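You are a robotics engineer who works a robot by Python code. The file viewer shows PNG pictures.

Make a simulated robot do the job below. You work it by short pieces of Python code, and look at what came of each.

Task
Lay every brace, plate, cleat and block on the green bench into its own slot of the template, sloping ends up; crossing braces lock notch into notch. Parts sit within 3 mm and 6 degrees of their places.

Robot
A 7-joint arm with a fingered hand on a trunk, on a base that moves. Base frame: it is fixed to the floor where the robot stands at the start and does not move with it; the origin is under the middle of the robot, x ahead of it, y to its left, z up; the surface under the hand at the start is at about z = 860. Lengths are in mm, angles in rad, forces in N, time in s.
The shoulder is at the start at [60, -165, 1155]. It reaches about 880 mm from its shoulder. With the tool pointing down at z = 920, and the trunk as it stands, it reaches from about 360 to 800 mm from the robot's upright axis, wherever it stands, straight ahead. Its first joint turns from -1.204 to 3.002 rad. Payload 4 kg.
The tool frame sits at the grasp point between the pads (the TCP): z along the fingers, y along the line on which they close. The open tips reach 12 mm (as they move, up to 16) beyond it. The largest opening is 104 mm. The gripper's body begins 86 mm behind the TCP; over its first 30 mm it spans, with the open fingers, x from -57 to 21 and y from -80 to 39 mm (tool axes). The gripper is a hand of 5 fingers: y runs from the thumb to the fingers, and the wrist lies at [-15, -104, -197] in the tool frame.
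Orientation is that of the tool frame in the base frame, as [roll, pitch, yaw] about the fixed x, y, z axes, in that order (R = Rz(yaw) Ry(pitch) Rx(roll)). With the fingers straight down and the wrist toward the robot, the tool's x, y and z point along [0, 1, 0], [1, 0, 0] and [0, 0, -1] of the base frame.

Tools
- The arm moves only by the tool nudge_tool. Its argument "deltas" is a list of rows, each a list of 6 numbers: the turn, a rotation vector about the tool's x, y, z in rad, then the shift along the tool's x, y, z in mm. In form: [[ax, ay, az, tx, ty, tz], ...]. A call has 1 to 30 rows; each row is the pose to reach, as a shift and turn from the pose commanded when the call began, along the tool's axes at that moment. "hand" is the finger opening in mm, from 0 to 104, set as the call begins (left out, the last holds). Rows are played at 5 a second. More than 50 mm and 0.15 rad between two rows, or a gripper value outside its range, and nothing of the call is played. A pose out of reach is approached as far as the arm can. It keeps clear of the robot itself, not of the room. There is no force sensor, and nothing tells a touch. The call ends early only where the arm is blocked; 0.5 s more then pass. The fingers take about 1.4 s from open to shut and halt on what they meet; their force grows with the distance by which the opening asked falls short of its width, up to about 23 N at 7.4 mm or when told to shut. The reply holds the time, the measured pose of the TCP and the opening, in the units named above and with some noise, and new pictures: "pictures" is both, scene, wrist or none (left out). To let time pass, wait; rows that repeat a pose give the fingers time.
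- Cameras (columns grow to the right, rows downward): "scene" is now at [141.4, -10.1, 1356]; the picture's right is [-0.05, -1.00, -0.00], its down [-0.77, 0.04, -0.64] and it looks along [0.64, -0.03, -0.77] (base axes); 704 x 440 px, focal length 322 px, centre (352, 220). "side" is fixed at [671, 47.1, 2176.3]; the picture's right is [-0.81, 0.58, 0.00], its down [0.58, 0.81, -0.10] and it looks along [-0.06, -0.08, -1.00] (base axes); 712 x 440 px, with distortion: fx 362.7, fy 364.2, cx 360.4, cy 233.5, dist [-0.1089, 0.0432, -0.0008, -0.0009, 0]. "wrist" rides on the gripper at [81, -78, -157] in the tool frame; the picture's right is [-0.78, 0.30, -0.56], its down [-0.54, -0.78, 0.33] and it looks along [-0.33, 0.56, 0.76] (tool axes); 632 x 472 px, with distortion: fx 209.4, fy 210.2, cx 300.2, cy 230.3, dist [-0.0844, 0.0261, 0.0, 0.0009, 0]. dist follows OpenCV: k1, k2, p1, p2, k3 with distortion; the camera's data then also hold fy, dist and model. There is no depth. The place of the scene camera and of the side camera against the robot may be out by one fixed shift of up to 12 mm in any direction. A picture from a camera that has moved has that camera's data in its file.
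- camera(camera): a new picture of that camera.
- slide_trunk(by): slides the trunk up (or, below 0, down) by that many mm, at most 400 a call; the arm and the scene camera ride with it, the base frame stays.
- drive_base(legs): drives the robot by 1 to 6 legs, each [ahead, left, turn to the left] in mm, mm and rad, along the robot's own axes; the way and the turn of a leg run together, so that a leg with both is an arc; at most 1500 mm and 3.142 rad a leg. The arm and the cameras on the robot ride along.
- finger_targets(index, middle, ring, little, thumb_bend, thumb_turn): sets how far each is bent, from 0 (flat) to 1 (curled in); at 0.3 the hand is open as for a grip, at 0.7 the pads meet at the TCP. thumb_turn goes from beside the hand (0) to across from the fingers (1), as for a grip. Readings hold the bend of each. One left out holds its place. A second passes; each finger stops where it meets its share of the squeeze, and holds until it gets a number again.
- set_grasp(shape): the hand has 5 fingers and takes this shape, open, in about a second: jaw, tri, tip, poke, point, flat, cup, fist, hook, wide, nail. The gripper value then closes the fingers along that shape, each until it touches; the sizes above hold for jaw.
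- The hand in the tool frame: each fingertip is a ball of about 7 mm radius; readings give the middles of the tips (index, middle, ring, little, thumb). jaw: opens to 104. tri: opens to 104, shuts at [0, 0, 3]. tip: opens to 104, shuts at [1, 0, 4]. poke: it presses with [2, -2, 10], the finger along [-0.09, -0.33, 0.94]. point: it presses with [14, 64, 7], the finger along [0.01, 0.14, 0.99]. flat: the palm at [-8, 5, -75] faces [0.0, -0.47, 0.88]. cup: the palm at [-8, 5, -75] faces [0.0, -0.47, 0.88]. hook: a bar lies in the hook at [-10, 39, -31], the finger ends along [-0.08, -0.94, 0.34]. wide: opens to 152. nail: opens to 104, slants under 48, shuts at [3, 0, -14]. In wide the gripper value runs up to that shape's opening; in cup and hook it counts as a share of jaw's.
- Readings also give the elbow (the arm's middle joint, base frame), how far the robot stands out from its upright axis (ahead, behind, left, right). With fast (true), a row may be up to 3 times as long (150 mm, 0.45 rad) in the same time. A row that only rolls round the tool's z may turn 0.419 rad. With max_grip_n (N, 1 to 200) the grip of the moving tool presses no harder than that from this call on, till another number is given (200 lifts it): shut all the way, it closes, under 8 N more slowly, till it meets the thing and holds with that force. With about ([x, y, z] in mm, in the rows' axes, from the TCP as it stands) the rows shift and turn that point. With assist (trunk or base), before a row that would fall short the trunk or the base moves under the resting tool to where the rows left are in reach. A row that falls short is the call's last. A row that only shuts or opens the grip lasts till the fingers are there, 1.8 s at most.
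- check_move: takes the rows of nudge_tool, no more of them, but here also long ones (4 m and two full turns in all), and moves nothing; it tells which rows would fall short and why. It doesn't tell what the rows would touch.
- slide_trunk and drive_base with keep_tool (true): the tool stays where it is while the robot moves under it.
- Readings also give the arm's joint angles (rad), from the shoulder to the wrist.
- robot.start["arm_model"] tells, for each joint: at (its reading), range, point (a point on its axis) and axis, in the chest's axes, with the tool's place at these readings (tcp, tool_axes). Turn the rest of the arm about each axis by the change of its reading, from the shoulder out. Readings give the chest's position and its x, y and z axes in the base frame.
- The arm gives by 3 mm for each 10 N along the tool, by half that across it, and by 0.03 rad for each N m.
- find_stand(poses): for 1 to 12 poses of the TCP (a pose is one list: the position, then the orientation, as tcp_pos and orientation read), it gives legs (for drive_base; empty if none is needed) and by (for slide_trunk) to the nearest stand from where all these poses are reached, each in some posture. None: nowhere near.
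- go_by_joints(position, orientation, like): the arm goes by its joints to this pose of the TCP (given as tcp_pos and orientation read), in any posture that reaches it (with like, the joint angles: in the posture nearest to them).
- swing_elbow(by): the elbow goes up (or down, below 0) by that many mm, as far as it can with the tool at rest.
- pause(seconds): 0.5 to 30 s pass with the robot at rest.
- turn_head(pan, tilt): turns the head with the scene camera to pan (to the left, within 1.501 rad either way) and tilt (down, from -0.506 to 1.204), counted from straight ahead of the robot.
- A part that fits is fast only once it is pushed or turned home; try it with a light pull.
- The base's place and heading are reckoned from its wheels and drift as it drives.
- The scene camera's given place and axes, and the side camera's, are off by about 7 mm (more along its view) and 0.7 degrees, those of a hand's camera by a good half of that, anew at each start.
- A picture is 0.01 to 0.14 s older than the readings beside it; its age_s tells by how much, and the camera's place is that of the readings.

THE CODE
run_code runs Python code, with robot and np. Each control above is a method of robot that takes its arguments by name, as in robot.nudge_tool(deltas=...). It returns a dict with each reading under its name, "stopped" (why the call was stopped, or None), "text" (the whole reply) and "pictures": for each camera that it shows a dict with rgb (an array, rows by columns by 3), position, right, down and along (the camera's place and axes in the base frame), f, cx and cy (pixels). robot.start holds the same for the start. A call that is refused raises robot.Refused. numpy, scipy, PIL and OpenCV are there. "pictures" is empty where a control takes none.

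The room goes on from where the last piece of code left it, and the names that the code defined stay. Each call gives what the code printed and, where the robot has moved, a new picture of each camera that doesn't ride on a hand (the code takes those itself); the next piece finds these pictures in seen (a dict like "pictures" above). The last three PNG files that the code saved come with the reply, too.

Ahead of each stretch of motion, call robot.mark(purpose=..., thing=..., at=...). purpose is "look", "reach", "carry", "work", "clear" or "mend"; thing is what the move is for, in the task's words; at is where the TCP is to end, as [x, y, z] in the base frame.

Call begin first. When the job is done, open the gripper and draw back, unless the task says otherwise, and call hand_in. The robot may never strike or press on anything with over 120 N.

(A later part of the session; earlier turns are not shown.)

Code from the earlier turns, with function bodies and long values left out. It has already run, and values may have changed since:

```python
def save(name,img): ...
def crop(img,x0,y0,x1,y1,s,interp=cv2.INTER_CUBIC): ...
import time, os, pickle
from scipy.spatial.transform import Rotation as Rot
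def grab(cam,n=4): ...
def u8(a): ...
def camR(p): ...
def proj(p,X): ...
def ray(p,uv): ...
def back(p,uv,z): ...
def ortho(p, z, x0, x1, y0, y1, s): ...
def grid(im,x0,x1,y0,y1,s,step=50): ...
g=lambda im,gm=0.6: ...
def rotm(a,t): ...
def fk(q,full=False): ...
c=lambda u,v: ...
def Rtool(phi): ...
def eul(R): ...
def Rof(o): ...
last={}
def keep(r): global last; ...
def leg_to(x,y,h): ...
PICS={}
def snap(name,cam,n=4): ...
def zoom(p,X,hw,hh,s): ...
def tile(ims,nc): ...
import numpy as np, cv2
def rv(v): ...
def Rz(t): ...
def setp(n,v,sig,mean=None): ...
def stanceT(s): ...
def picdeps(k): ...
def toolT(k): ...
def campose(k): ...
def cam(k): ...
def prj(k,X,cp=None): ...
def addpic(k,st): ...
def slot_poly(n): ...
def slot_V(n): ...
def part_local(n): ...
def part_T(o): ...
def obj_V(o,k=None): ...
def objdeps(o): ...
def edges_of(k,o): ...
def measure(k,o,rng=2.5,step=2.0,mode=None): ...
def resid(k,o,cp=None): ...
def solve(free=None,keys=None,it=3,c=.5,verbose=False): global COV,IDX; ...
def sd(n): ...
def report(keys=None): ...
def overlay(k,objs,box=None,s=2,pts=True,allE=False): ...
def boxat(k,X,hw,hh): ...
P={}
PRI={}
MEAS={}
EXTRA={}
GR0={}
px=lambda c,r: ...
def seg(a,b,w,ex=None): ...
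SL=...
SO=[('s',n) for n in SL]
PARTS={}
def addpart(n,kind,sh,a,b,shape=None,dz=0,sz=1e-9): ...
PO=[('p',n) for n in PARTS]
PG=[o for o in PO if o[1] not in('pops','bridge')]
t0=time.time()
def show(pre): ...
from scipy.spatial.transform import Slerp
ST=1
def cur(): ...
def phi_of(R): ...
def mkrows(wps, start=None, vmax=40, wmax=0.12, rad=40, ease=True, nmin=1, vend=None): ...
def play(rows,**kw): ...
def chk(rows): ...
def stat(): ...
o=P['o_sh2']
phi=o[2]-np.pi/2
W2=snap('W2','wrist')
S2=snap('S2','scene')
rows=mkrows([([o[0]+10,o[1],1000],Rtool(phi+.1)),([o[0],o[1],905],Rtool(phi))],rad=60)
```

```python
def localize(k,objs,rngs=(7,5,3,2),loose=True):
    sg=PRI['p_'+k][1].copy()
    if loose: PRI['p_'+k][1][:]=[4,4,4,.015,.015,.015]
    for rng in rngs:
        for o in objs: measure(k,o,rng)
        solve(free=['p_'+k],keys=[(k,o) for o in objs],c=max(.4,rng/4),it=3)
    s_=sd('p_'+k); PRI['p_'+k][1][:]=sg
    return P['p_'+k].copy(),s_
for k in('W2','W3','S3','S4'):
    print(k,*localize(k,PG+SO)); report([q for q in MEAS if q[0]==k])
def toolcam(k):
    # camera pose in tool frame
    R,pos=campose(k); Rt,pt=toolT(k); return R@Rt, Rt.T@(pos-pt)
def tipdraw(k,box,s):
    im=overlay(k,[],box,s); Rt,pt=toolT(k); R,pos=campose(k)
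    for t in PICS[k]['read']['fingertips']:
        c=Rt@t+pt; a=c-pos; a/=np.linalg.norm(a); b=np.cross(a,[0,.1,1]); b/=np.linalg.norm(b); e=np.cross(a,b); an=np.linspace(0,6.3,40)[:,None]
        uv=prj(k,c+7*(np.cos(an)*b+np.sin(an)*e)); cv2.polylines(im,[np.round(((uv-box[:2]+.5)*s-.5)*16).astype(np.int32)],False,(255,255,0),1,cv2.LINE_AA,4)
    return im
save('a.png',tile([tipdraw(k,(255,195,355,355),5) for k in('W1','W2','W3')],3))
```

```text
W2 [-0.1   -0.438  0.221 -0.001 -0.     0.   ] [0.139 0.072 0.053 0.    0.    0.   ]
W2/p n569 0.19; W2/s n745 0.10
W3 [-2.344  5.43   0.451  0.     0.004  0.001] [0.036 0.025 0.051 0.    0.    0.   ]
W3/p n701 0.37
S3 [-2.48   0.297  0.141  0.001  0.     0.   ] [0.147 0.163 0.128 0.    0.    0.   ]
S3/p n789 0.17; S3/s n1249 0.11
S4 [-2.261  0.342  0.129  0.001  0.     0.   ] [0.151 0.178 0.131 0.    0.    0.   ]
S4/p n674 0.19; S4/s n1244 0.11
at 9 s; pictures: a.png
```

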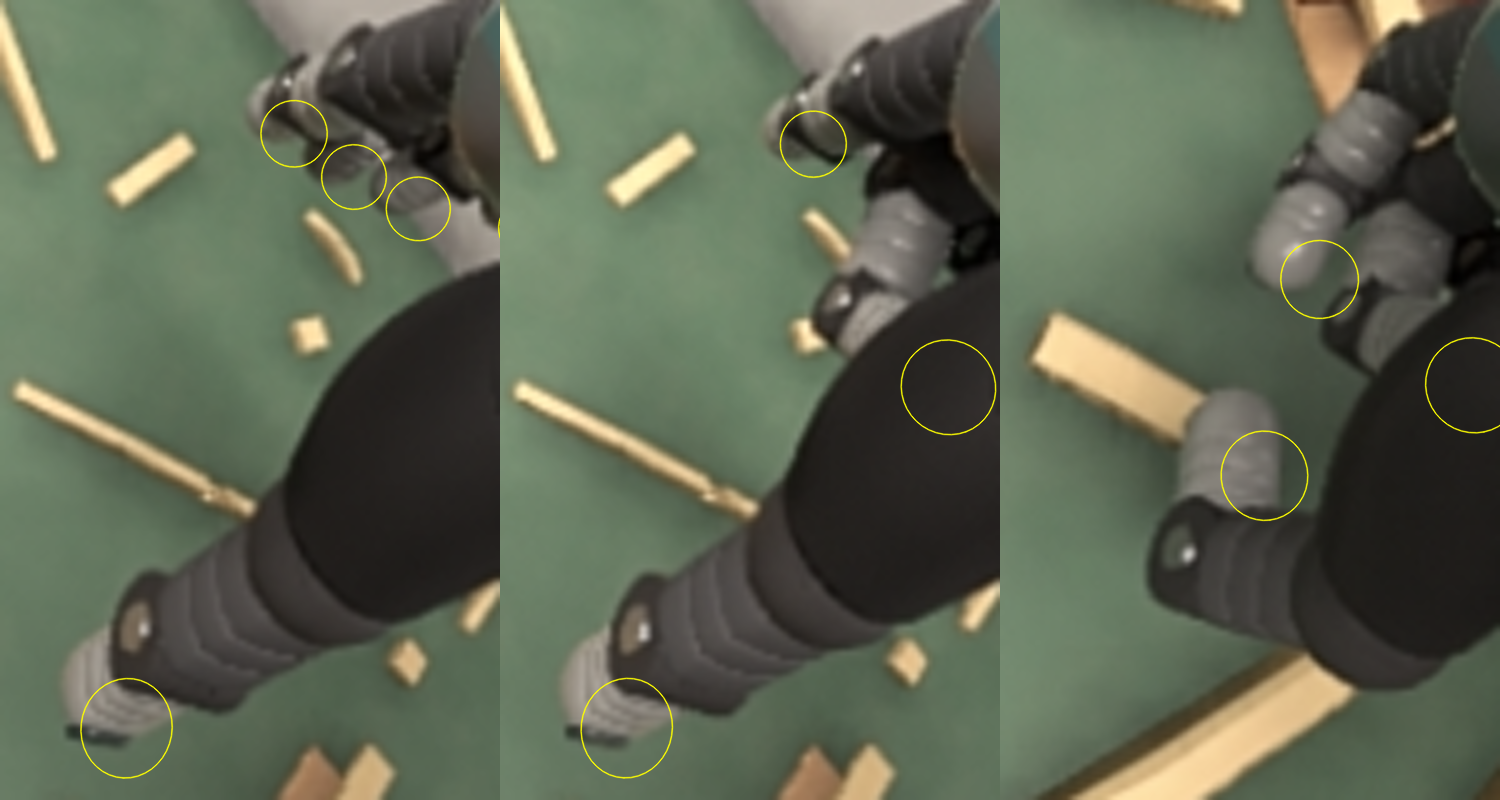

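```python
def addtip(k,i,uv,s=.7):
    def f():
        Rt,pt=toolT(k); return (prj(k,Rt@np.array(PICS[k]['read']['fingertips'][i])+pt)-uv)/s
    EXTRA[('tip',k,i)]=(['m_wrist'] if PICS[k]['cam']=='wrist' else picdeps(k),f)
addtip('W3',0,np.array([311.7,245.6])); addtip('W3',4,np.array([301.2,281.7])); addtip('W1',4,np.array([276.2,332.6]),1); addtip('W1',0,np.array([310.2,216.0]),1)
solve(it=3,verbose=True)
for k in('W0','W1','W2','W3','S3','S4'):
    for o_ in PG+SO: measure(k,o_,1.5)
solve(it=3,verbose=True,c=.4)
show(('m_','st1','tz','bz','b_','p_','h_','o_sh2'))
save('a.png',tile([tipdraw(k,(255,195,355,355),5) for k in('W1','W2','W3')],3))
save('b.png',overlay('W3',PO+SO,(0,0,420,472),3,1))
save('c.png',overlay('S4',[],(440,110,560,210),10,1))
```

```text
S0/s n993 0.11; S1/s n1144 0.09; W1/s n820 0.09; D0/s n538 0.11; S0/p n726 0.17; S1/p n600 0.17; D0/p n527 0.21; W1/p n572 0.12; W0/p n840 0.19; W2/p n569 0.15; W2/s n745 0.09; W3/p n701 0.18; S3/p n789 0.14; S3/s n1249 0.09; S4/p n674 0.16; S4/s n1244 0.09
S0/s n993 0.11; S1/s n1144 0.09; W1/s n818 0.09; D0/s n538 0.11; S0/p n726 0.16; S1/p n600 0.16; D0/p n527 0.21; W1/p n582 0.12; W0/p n839 0.18; W2/p n575 0.14; W2/s n744 0.09; W3/p n712 0.18; S3/p n813 0.13; S3/s n1249 0.09; S4/p n697 0.15; S4/s n1247 0.09
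st1 [ 0.694 -3.516 -0.003 -0.001 -0.001  0.447] +- [0.81 0.75 0.   0.   0.   0.5 ]
m_wrist [ 0.484  0.611 -3.488  0.006  0.002 -0.004 -0.003  0.01  -0.101] +- [0.42 0.4  0.89 0.   0.   0.   0.   0.21 0.13]
m_scene [ 0.179 -7.83  -5.854  0.003 -0.004 -0.008  0.002  0.36  -0.038] +- [0.85 0.75 1.22 0.   0.   0.   0.   0.27 0.35]
m_side [-0.748 -1.647 -7.557 -0.007 -0.     0.002 -0.     0.001  0.012] +- [4.19 3.57 3.   0.   0.   0.   0.   0.49 0.49]
b_wrist [ 0.03 -0.1 ] +- [0.05 0.03]
b_scene [ 0.089 -0.113] +- [0.03 0.03]
b_side [ 0.019 -0.111] +- [0.04 0.04]
p_S0 [ 0.112  0.109  0.399 -0.001 -0.001 -0.   ] +- [0.48 0.51 0.48 0.   0.   0.  ]
p_D0 [ 0. -0.  0. -0.  0.  0.] +- [0.01 0.01 0.01 0.   0.   0.  ]
p_W0 [ 0.104  0.234 -0.301  0.001 -0.001 -0.   ] +- [0.37 0.37 0.36 0.   0.   0.  ]
p_S1 [0.677 1.182 0.082 0.    0.    0.   ] +- [0.44 0.43 0.4  0.   0.   0.  ]
p_W1 [-0.034  0.046 -0.089  0.    -0.     0.   ] +- [0.28 0.26 0.25 0.   0.   0.  ]
tz [881.084   3.801] +- [1.17 0.13]
bz [861.796] +- [1.17]
h_XA [390.079   9.299  14.525   4.116  74.795   1.398] +- [1.3  0.37 0.4  0.46 4.   0.6 ]
h_XB [388.771  11.077  15.201   4.646  74.516   2.188] +- [1.26 0.25 0.3  0.36 3.36 0.56]
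h_xa [194.69    6.187  12.221   4.705  63.085   1.118] +- [1.45 0.3  0.53 0.33 4.58 0.72]
h_xb [193.595   9.773  11.576   4.147  64.428   1.283] +- [0.89 0.22 0.62 0.34 6.29 0.8 ]
h_T [275.708  11.425  15.494   5.799  81.543   1.604] +- [0.66 0.13 0.92 0.29 7.88 0.9 ]
h_tone [87.745  6.328 13.062  5.243 30.473  1.868] +- [0.57 0.19 0.64 0.34 2.91 0.73]
h_fl [62.132  6.508 10.019  4.219 20.657  1.318] +- [0.61 0.22 0.7  0.48 3.12 0.79]
h_fs [47.034  6.903 10.446  3.906 12.157  1.488] +- [1.5  0.83 0.52 0.78 2.34 0.91]
h_sh [56.079 12.137  6.106  4.144 17.112  0.01 ] +- [0.35 0.19 0.37 0.42 4.37 0.  ]
o_sh2 [ 601.127 -138.6      0.791    0.       0.       0.   ] +- [0.68 0.62 0.   0.   0.   0.  ]
h_k [15.967 16.018  7.318] +- [0.24 0.19 0.21]
h_tail [71.159 17.897 98.278] +- [0.17 0.13 0.27]
h_neck [63.691 35.224 82.145] +- [0.49 0.83 3.1 ]
p_W2 [-0.05  -0.311 -0.031  0.    -0.     0.   ] +- [0.28 0.26 0.25 0.   0.   0.  ]
p_S3 [-0.785 -0.405 -0.143  0.     0.    -0.   ] +- [0.38 0.38 0.35 0.   0.   0.  ]
p_W3 [ 0.37   0.092  0.282  0.     0.002 -0.   ] +- [0.36 0.33 0.33 0.   0.   0.  ]
p_S4 [-0.535 -0.401 -0.14   0.     0.    -0.   ] +- [0.38 0.38 0.35 0.   0.   0.  ]
at 9 s; pictures: a.png, b.png, c.png
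```

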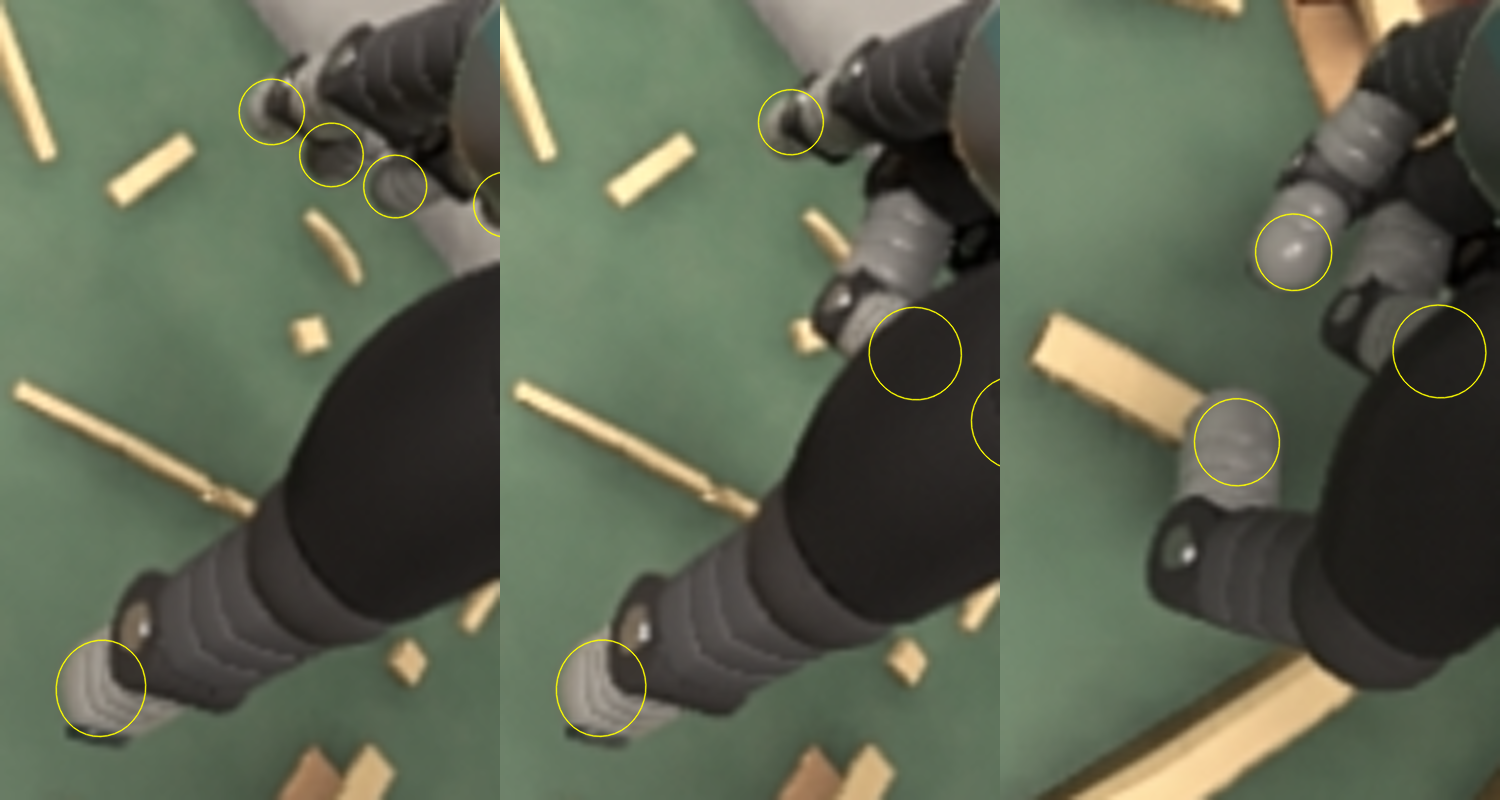

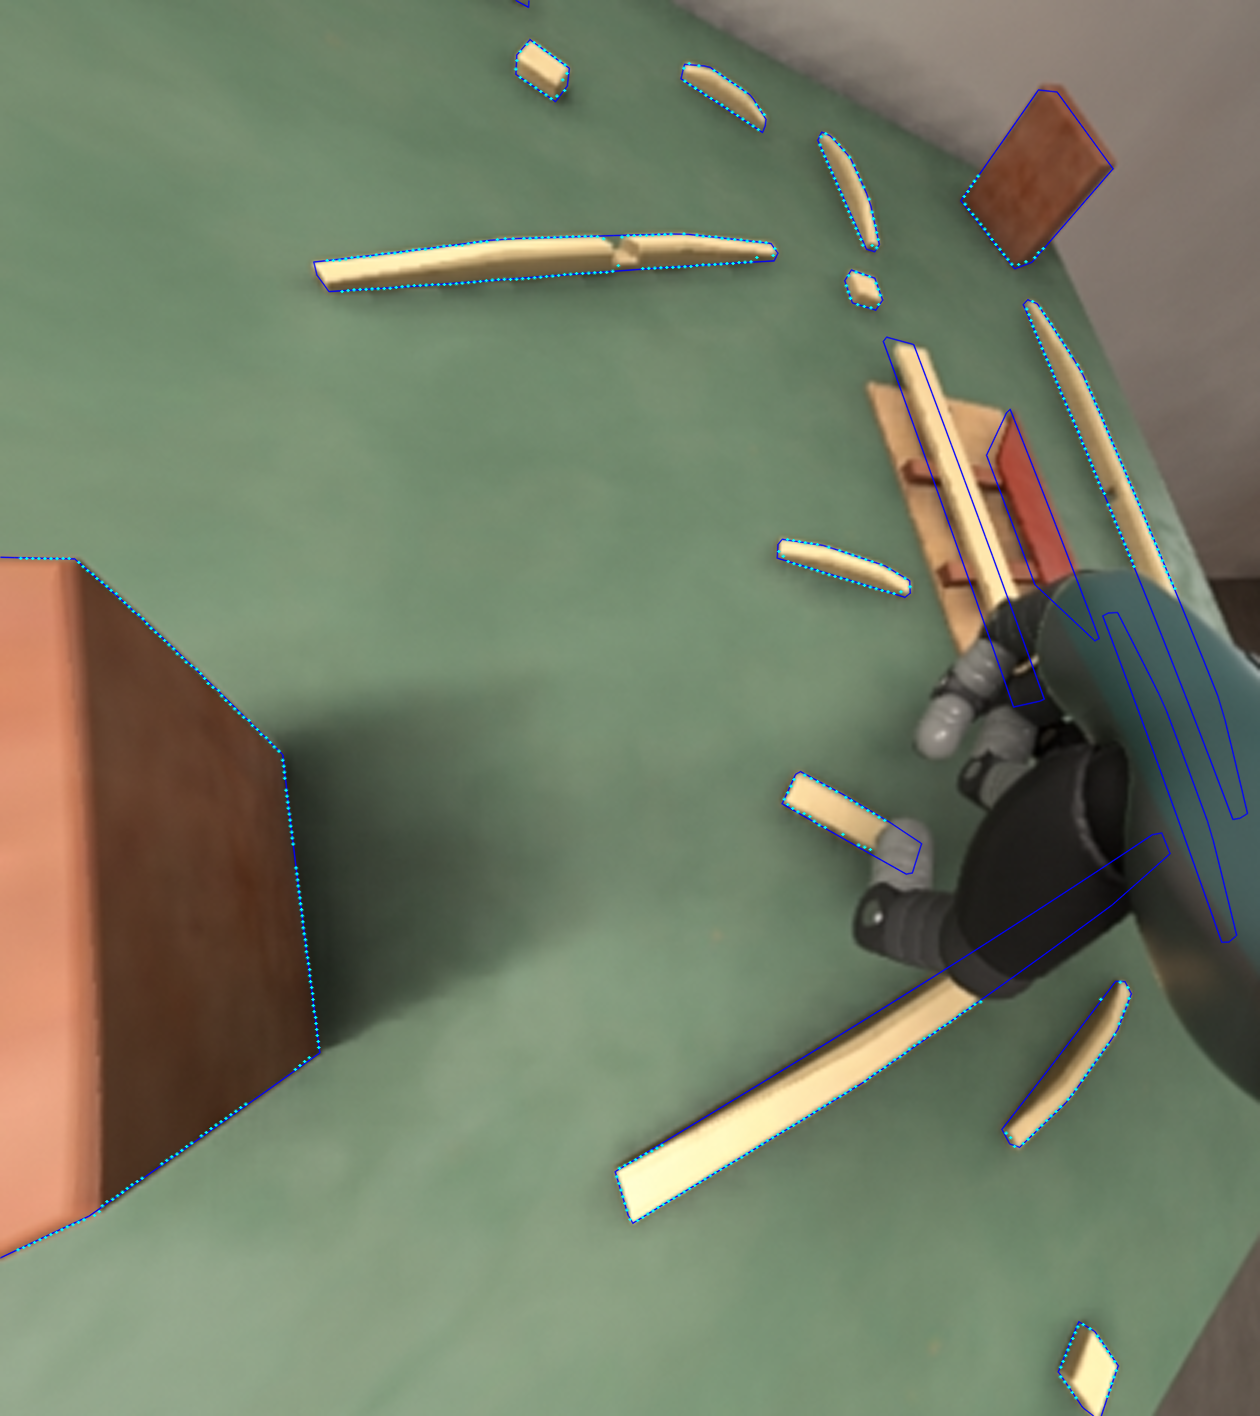

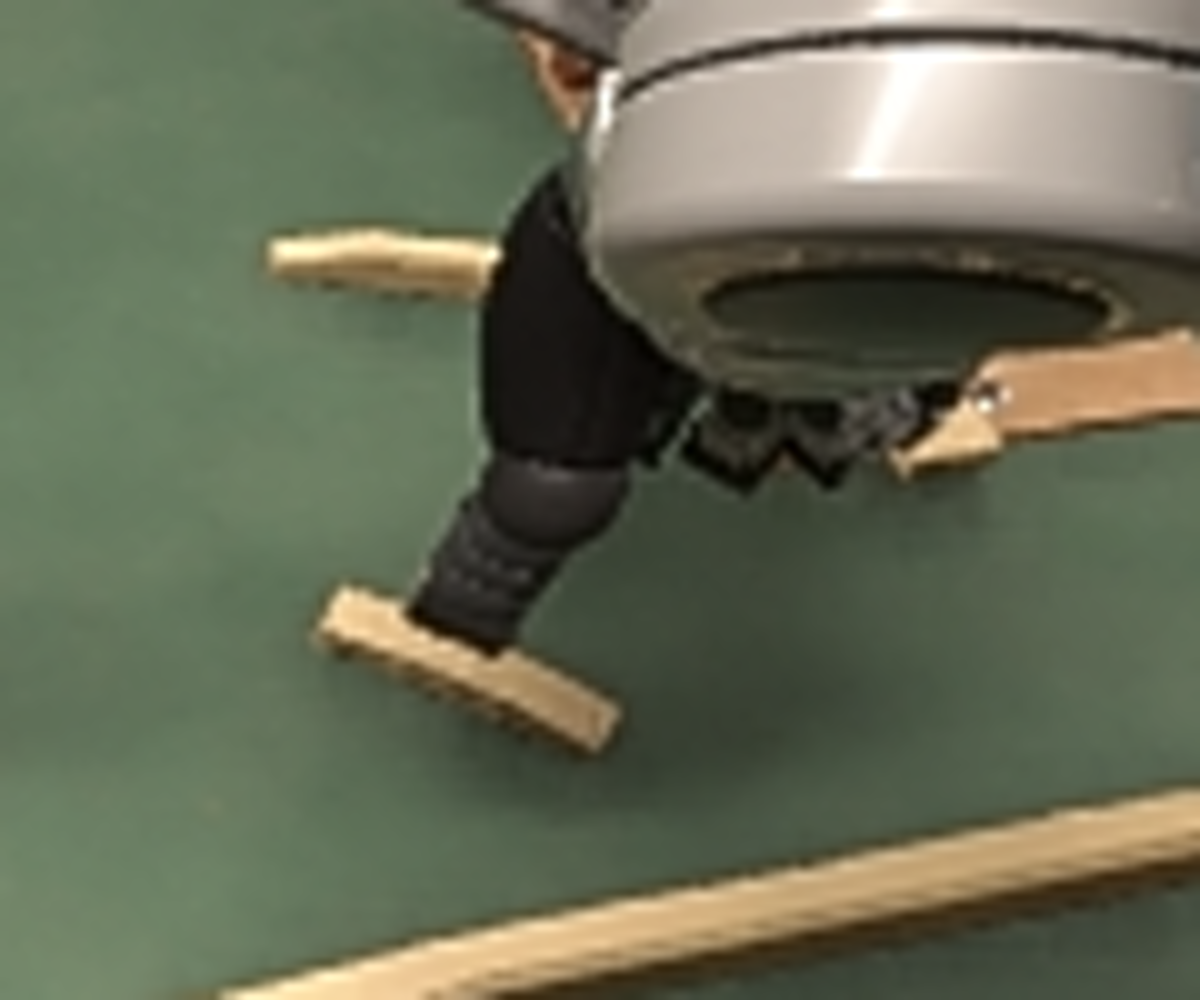

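```python
NW=[3]; NS=[4]
ONB=[n for n in PARTS if n not in('pops','bridge')]   # still on the bench
EMPTY=list(SL)
def refs(excl=()): return [('p',n) for n in ONB if n not in excl]+[('s',n) for n in EMPTY if n not in excl]
LW=[None]
def look(excl=(),rngs=(3,2,1.5),n=3,quiet=False):
    NW[0]+=1; k='W%d'%NW[0]; snap(k,'wrist',n); addpic(k,ST); e,s_=localize(k,refs(excl),rngs,loose=False); LW[0]=k
    if not quiet: print(k,'corr',e[:3].round(2),(e[3:]*1000).round(1),'sd',s_[:3].round(2),end=' '); report([q for q in MEAS if q[0]==k])
    return k
def lookS(excl=(),n=3,rngs=(3,2,1.5)):
    NS[0]+=1; k='S%d'%NS[0]; snap(k,'scene',n); addpic(k,ST); localize(k,refs(excl),rngs,loose=False); return k
LW[0]='W3'
def best():
    k=LW[0]
    if k and PICS[k]['read']['time']==last['time']: R,p=toolT(k); return p,R
    return cur()
def mv(wps,**kw):
    pk={a:kw.pop(a) for a in('vmax','wmax','rad','ease','nmin') if a in kw}
    rows=mkrows(wps,start=best(),**pk); r=play(rows,**kw); return r
def tipsW():
    p,R=best(); return np.array(last['fingertips'])@R.T+p
o=P['o_sh2']; R=Rtool(o[2]-np.pi/2); tgt=np.array([o[0],o[1],P['bz'][0]-7+6])-R@np.array([2.2,-.5,0])
mv([(tgt,R)],vmax=18); stat(); k=look(excl=['sh2']); print('target',tgt,'now',best()[0])
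save('a.png',overlay(k,[('p','sh2')],(250,200,400,330),8))
```

```text
t 10.1 tcp [ 599.1 -139.7  861.5] phi -44.87 zaxis [ 0.002 -0.004] open 21.5 q [ 0.55  1.91 -1.12  2.29  0.7  -1.14  2.  ] elbow [325.0, -254.3, 1240.0]
  tips [[2.1, 18.4, -14.6], [-9.1, -3.9, -47.0], [-24.8, -7.5, -55.6], [-35.8, -8.7, -61.0], [1.7, -19.4, -14.9]]
W4 corr [ 0.73 -0.05  0.52] [ 1.2  3.  -0.2] sd [0.03 0.02 0.04] W4/p n715 0.17
target [ 599.935 -140.516  860.796] now [ 599.82  -139.763  861.982]
at 10 s; pictures: scene, side, a.png
```

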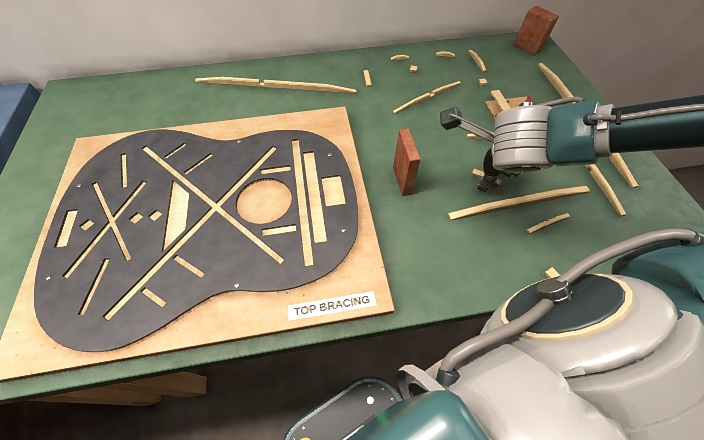

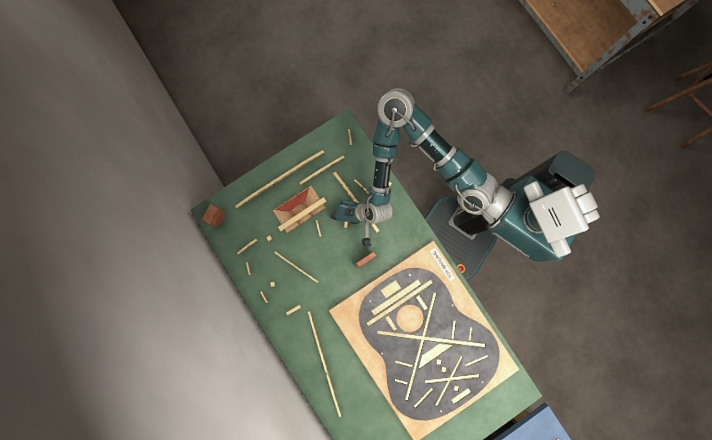

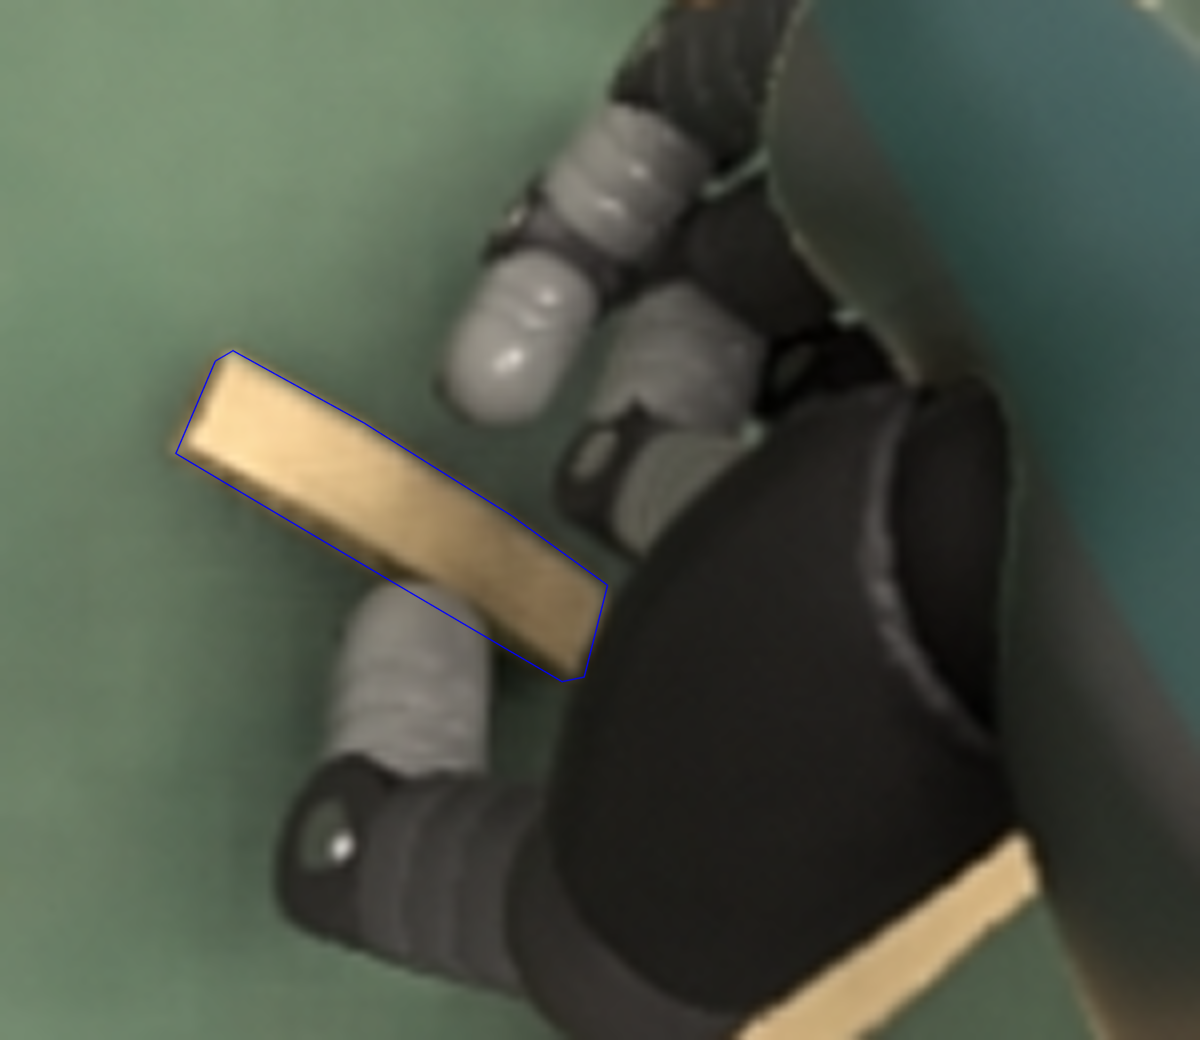

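```python
robot.mark(purpose='reach',thing='near sound-hole brace',at=[600,-140,855])
mv([(np.r_[tgt[:2],856.0],R)],vmax=4); stat(); k=look(excl=['sh2']); print(best()[0],tipsW()[[0,4]])
save('a.png',overlay(k,[('p','sh2')],(250,200,400,330),8))
```

```text
t 11.2 tcp [ 598.9 -139.5  855.3] phi -44.87 zaxis [ 0.002 -0.004] open 21.5 q [ 0.54  1.9  -1.13  2.28  0.68 -1.14  2.01] elbow [328.1, -254.6, 1236.2]
  tips [[2.1, 18.4, -14.6], [-9.1, -3.9, -47.0], [-24.8, -7.5, -55.6], [-35.8, -8.7, -61.0], [1.7, -19.4, -14.9]]
W5 corr [0.32 0.55 0.27] [1.2 3.3 0.7] sd [0.03 0.02 0.04] W5/p n708 0.16
[ 599.211 -138.965  855.537] [[ 613.76  -150.413  870.145]
 [ 586.67  -124.047  870.417]]
at 11 s; pictures: scene, side, a.png
```

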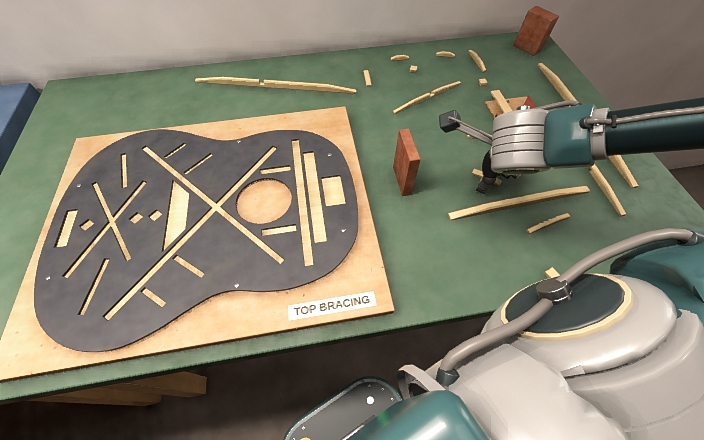

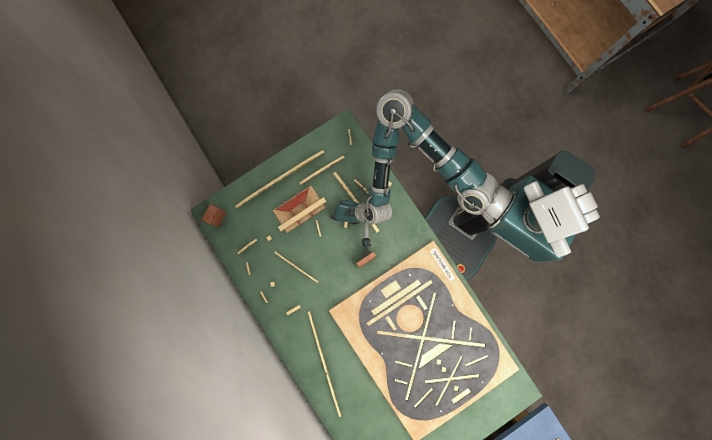

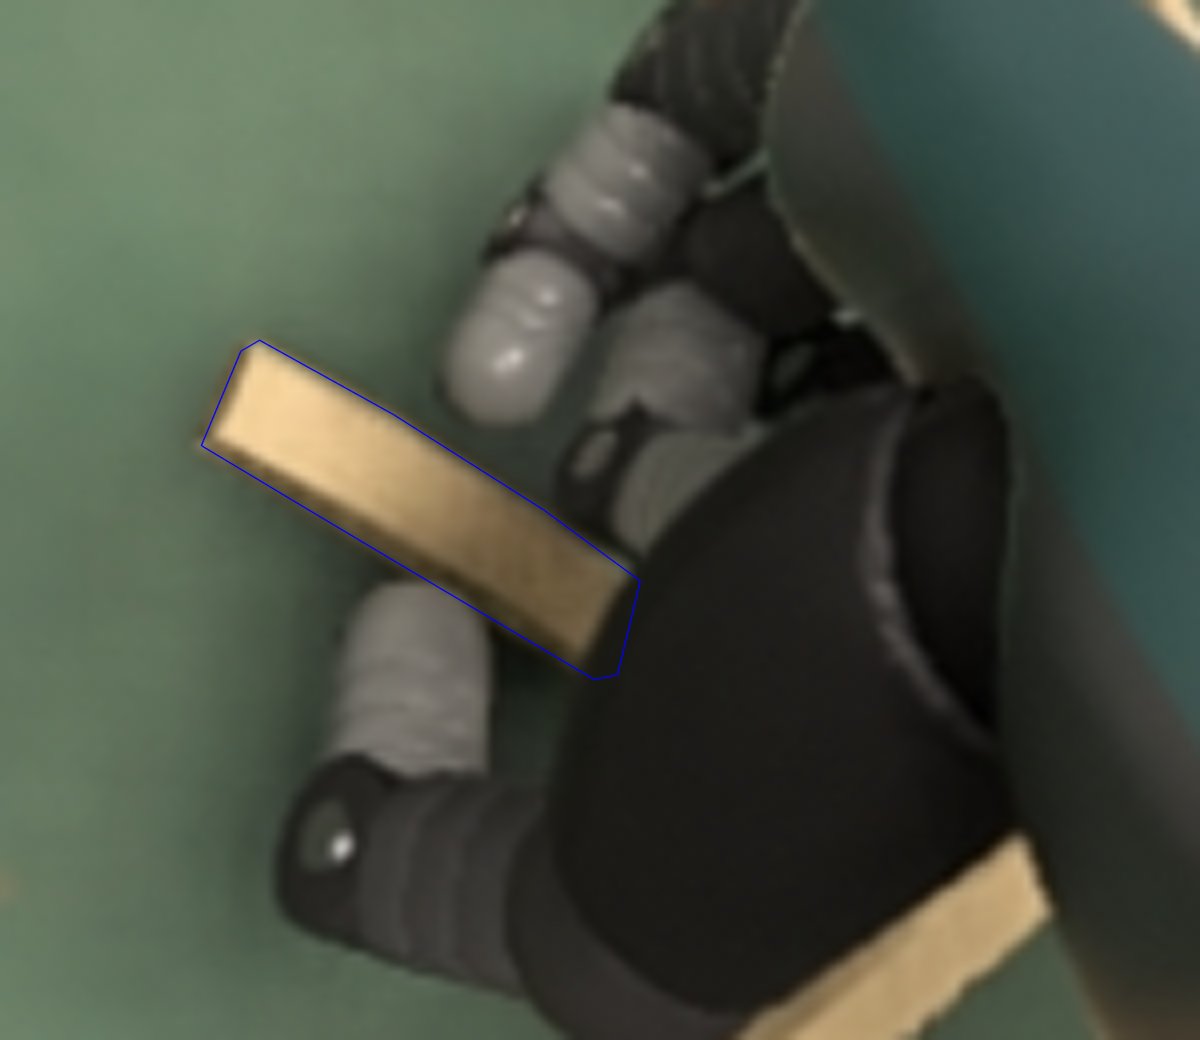

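```python
mv([(np.r_[tgt[:2],853.0],R)],vmax=4); stat(); k=look(excl=['sh2']); print(best()[0],tipsW()[[0,4]])
```

```text
t 12.1 tcp [ 600.3 -141.6  855.3] phi -44.24 zaxis [0.004 0.004] open 22.1 q [ 0.54  1.91 -1.14  2.28  0.68 -1.11  2.01] elbow [324.1, -253.5, 1238.6]
  tips [[2.0, 17.8, -14.0], [-9.1, -3.9, -47.0], [-24.8, -7.5, -55.6], [-35.8, -8.7, -61.0], [1.7, -19.4, -14.9]]
W6 corr [0.64 0.49 0.5 ] [1.1 3.4 1.4] sd [0.03 0.02 0.04] W6/p n727 0.18
[ 600.929 -141.134  855.77 ] [[ 615.084 -152.177  869.717]
 [ 588.187 -126.482  870.743]]
at 12 s; pictures: scene, side
```

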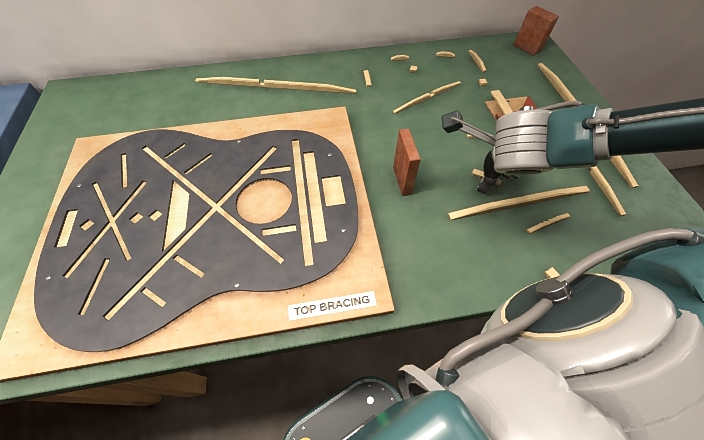

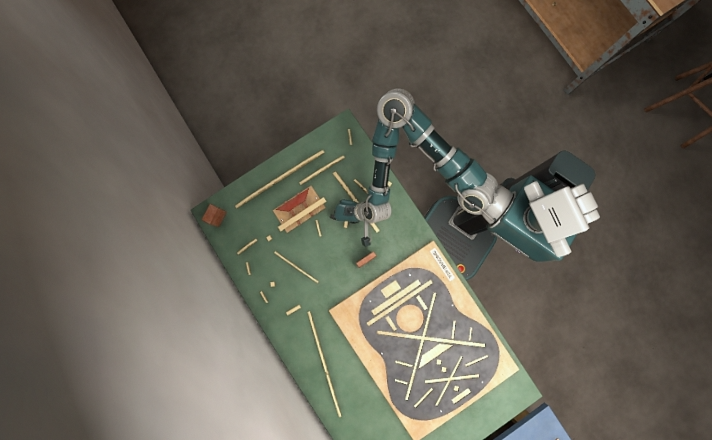

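```python
r=play([[0,0,0,0,0,-1.5],[0,0,0,0,0,-1.5]],hand=0,max_grip_n=5); stat()
k=look(excl=['sh2']); print(best()[0],tipsW()[[0,4]])
save('a.png',overlay(k,[('p','sh2')],(250,200,400,330),8))
```

```text
t 13.0 tcp [ 601.9 -142.2  855. ] phi -44.47 zaxis [0.001 0.004] open 8.2 q [ 0.54  1.91 -1.14  2.28  0.68 -1.12  2.01] elbow [326.3, -252.3, 1239.8]
  tips [[2.9, 9.9, -12.4], [-9.1, -3.9, -47.0], [-24.8, -7.5, -55.6], [-35.8, -8.7, -61.0], [2.7, -13.9, -13.8]]
W7 corr [ 2.05  0.63 -0.4 ] [0.7 2.1 1.3] sd [0.03 0.02 0.04] W7/p n723 0.16
[ 603.941 -141.611  854.574] [[ 613.064 -146.518  866.938]
 [ 595.92  -130.017  868.437]]
at 13 s; pictures: scene, side, a.png
```

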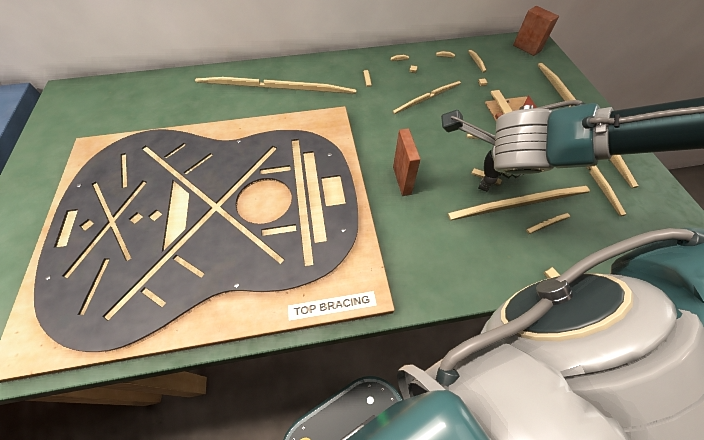

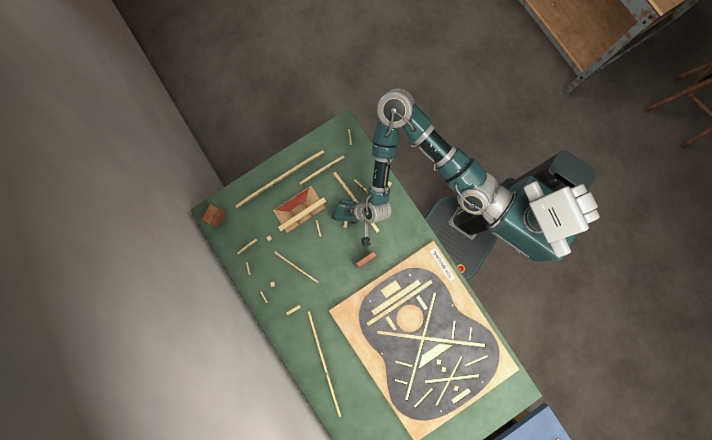

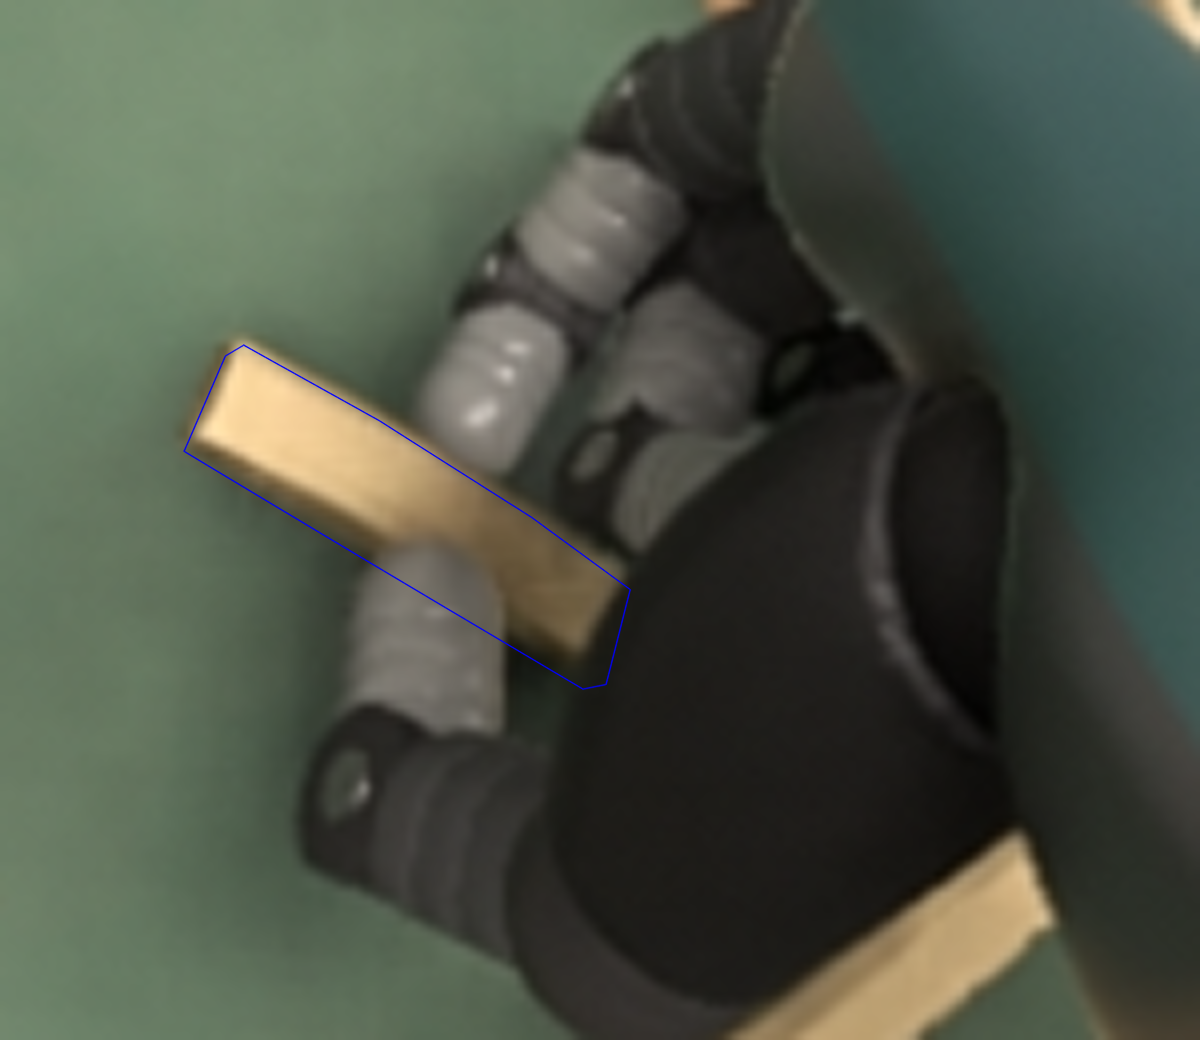

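```python
def hold(n,k):
    # in-hand object, first guess: where it lay at picture k
    Rt,pt=toolT(k); Ro,to=part_T(n); GR0[n]=Rt.T@Ro
    setp('g_'+n,np.r_[Rt.T@(to-pt),0,0,0],[3,3,.7,.05,.05,.1])
    if n in ONB: ONB.remove(n)
def fit_held(n,ks,rngs=(3,2,1.5),mode='green'):
    for rng in rngs:
        for k in ks: measure(k,('g',n),rng,step=1.2,mode=mode)
        solve(free=['g_'+n],keys=[(k,('g',n)) for k in ks],c=max(.4,rng/4))
    print('in hand',P['g_'+n][:3].round(2),(P['g_'+n][3:]*1000).round(0),'sd',sd('g_'+n)[:3].round(2),(sd('g_'+n)[3:]*1000).round(0),end=' '); report([(k,('g',n)) for k in ks])
kg=k; hold('sh2',kg); print(P['g_sh2'])
robot.mark(purpose='carry',thing='near sound-hole brace',at=[557,262,880])
play([[0,0,0,0,0,-8*i] for i in range(1,6)]); stat()
k=look(); fit_held('sh2',[k]); ks=lookS()
save('a.png',overlay(k,[('g','sh2')],(250,200,400,330),8)); save('b.png',overlay(ks,[('g','sh2')],boxat(ks,best()[0],50,40),10))
```

```text
[ 0.197 -4.147 -7.205  0.     0.     0.   ]
t 14.5 tcp [ 599.5 -141.8  894. ] phi -44.47 zaxis [0.001 0.004] open 7.5 q [ 0.57  1.99 -1.06  2.32  0.81 -1.13  1.93] elbow [307.3, -251.9, 1263.3]
  tips [[2.9, 9.9, -12.4], [-9.3, -2.7, -56.5], [-25.2, -6.2, -62.6], [-36.8, -7.2, -69.1], [2.2, -12.2, -14.3]]
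W8 corr [-0.5  -0.31 -0.02] [-0.6  4.2 -0.3] sd [0.03 0.03 0.05] W8/p n676 0.18
Traceback (most recent call last):
  File "code19", line 15, in <module>
    k=look(); fit_held('sh2',[k]); ks=lookS()
              ~~~~~~~~^^^^^^^^^^^
  File "code19", line 11, in fit_held
    print('in hand',P['g_'+n][:3].round(2),(P['g_'+n][3:]*1000).round(0),'sd',sd('g_'+n)[:3].round(2),(sd('g_'+n)[3:]*1000).round(0),end=' '); report([(k,('g',n)) for k in ks])
                                                                              ~~^^^^^^^^
KeyError: 'g_sh2'
at 14 s; pictures: scene, side
```

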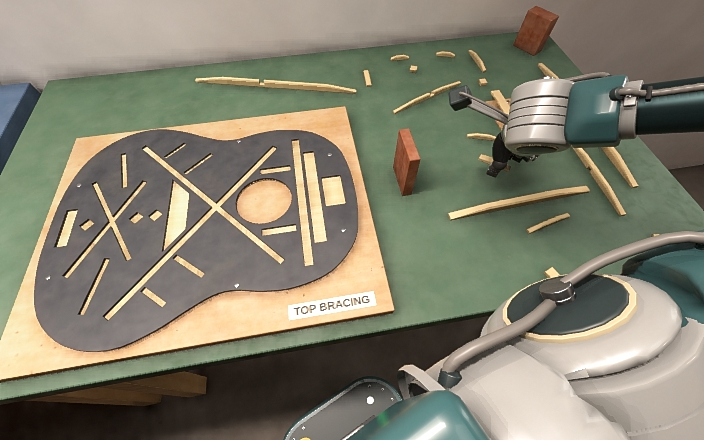

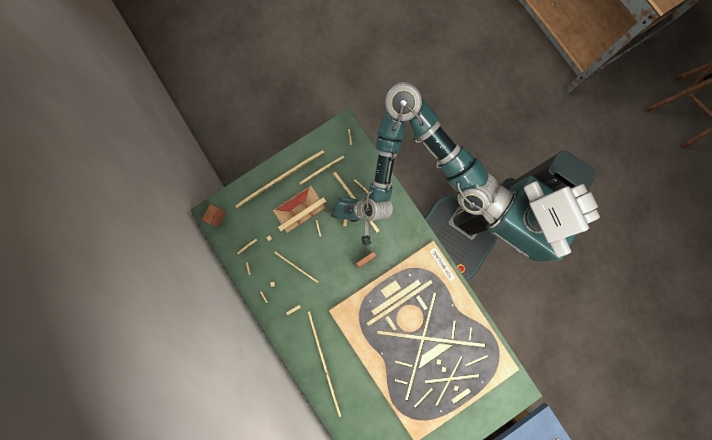

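```python
ks=lookS()
save('a.png',overlay(k,[('g','sh2')],(250,200,400,330),8)); save('b.png',overlay(ks,[('g','sh2')],boxat(ks,best()[0],50,40),10))
```

```text
at 14 s; pictures: a.png, b.png
```

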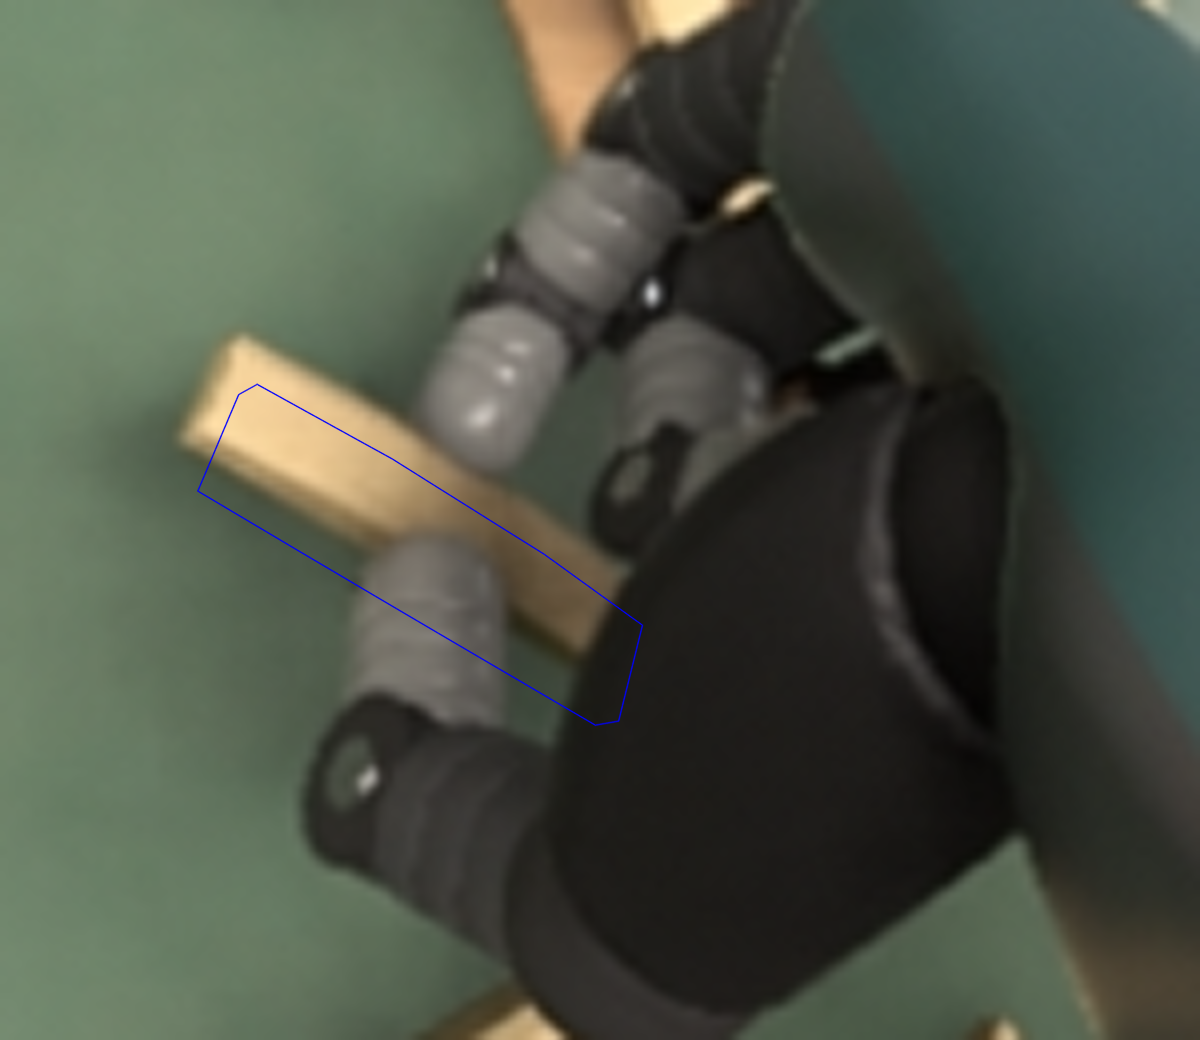

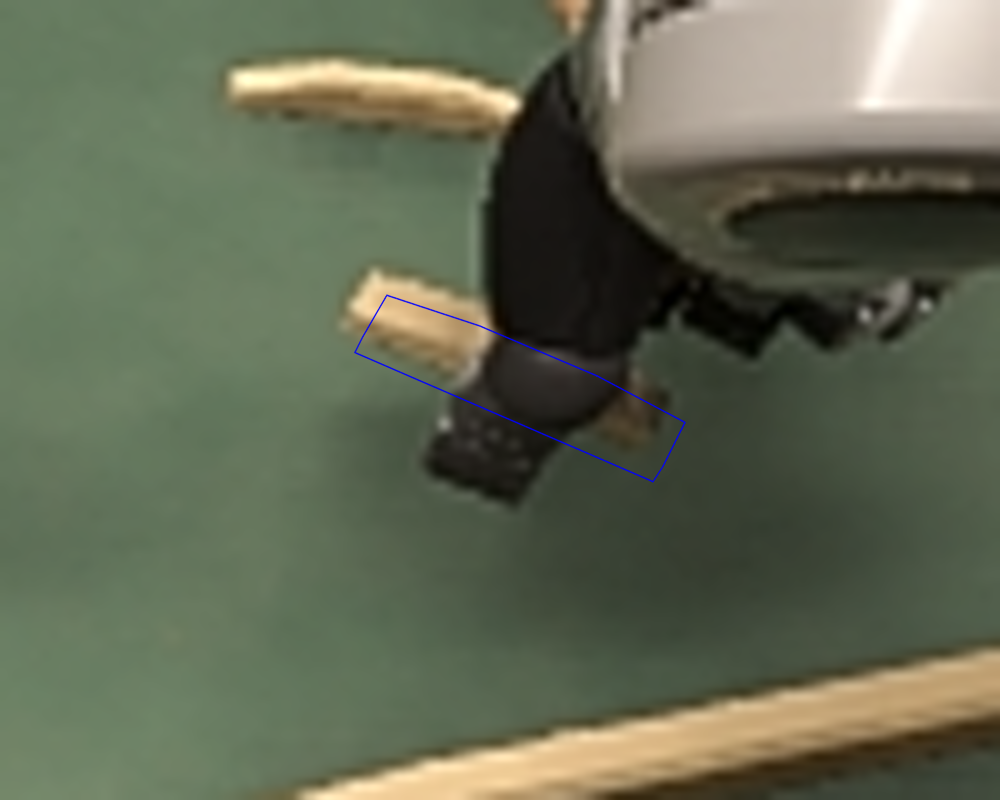

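```python
Ms=[]
for k_ in PICS:
    p=PICS[k_]
    if p['cam']=='wrist' and 'R0' in p:
        t=p['Rt'].T@(p['position']-p['pt']); Rm=p['R0']@p['Rt']; Ms.append((t,Rm)); print(k_,t.round(2),(Rot.from_matrix(Rm@Ms[0][1].T).as_rotvec()*1000).round(1),p['sd'].round(2),p['age_s'])
r=robot.camera(camera='wrist'); print(r['text'],{a:b for a,b in r['pictures']['wrist'].items() if a!='rgb'})
```

```text
W0 [  83.04  -76.78 -156.22] [0. 0. 0.] [0. 0. 0.] 0.087
W1 [  81.13  -76.16 -155.46] [ 0.3  3.8 -1.7] [0. 0. 0.] 0.086
W2 [  81.13  -76.16 -155.36] [ 0.5  3.5 -1.9] [0. 0. 0.] 0.086
W3 [  83.27  -77.52 -156.23] [-0.7  0.4 -4. ] [0. 0. 0.] 0.093
W4 [  82.73  -78.05 -155.49] [-3.6  0.1 -2.5] [0. 0. 0.] 0.093
W5 [  82.87  -76.49 -156.18] [-3.   0.3 -3.7] [0. 0. 0.] 0.076
W6 [  81.98  -77.26 -154.39] [-1.  -0.4 -6. ] [0. 0. 0.] 0.075
W7 [  79.97  -79.9  -156.67] [-3.  -0.4 -5.6] [0. 0. 0.] 0.075
W8 [  82.77  -77.46 -157.38] [-6.1  1.5 -5.7] [0. 0. 0.] 0.074
taken {'position': array([ 602.3,  -25.8, 1051.1]), 'right': array([-0.331, -0.765,  0.552]), 'down': array([-0.928,  0.16 , -0.335]), 'along': array([ 0.169, -0.624, -0.763]), 'f': 209.4, 'cx': 300.2, 'cy': 230.3, 'fy': 210.2, 'dist': array([-0.084,  0.026,  0.   ,  0.001,  0.   ]), 'model': 'radial', 'age_s': 0.074}
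at 14 s; pictures: none, as the robot has not moved
```

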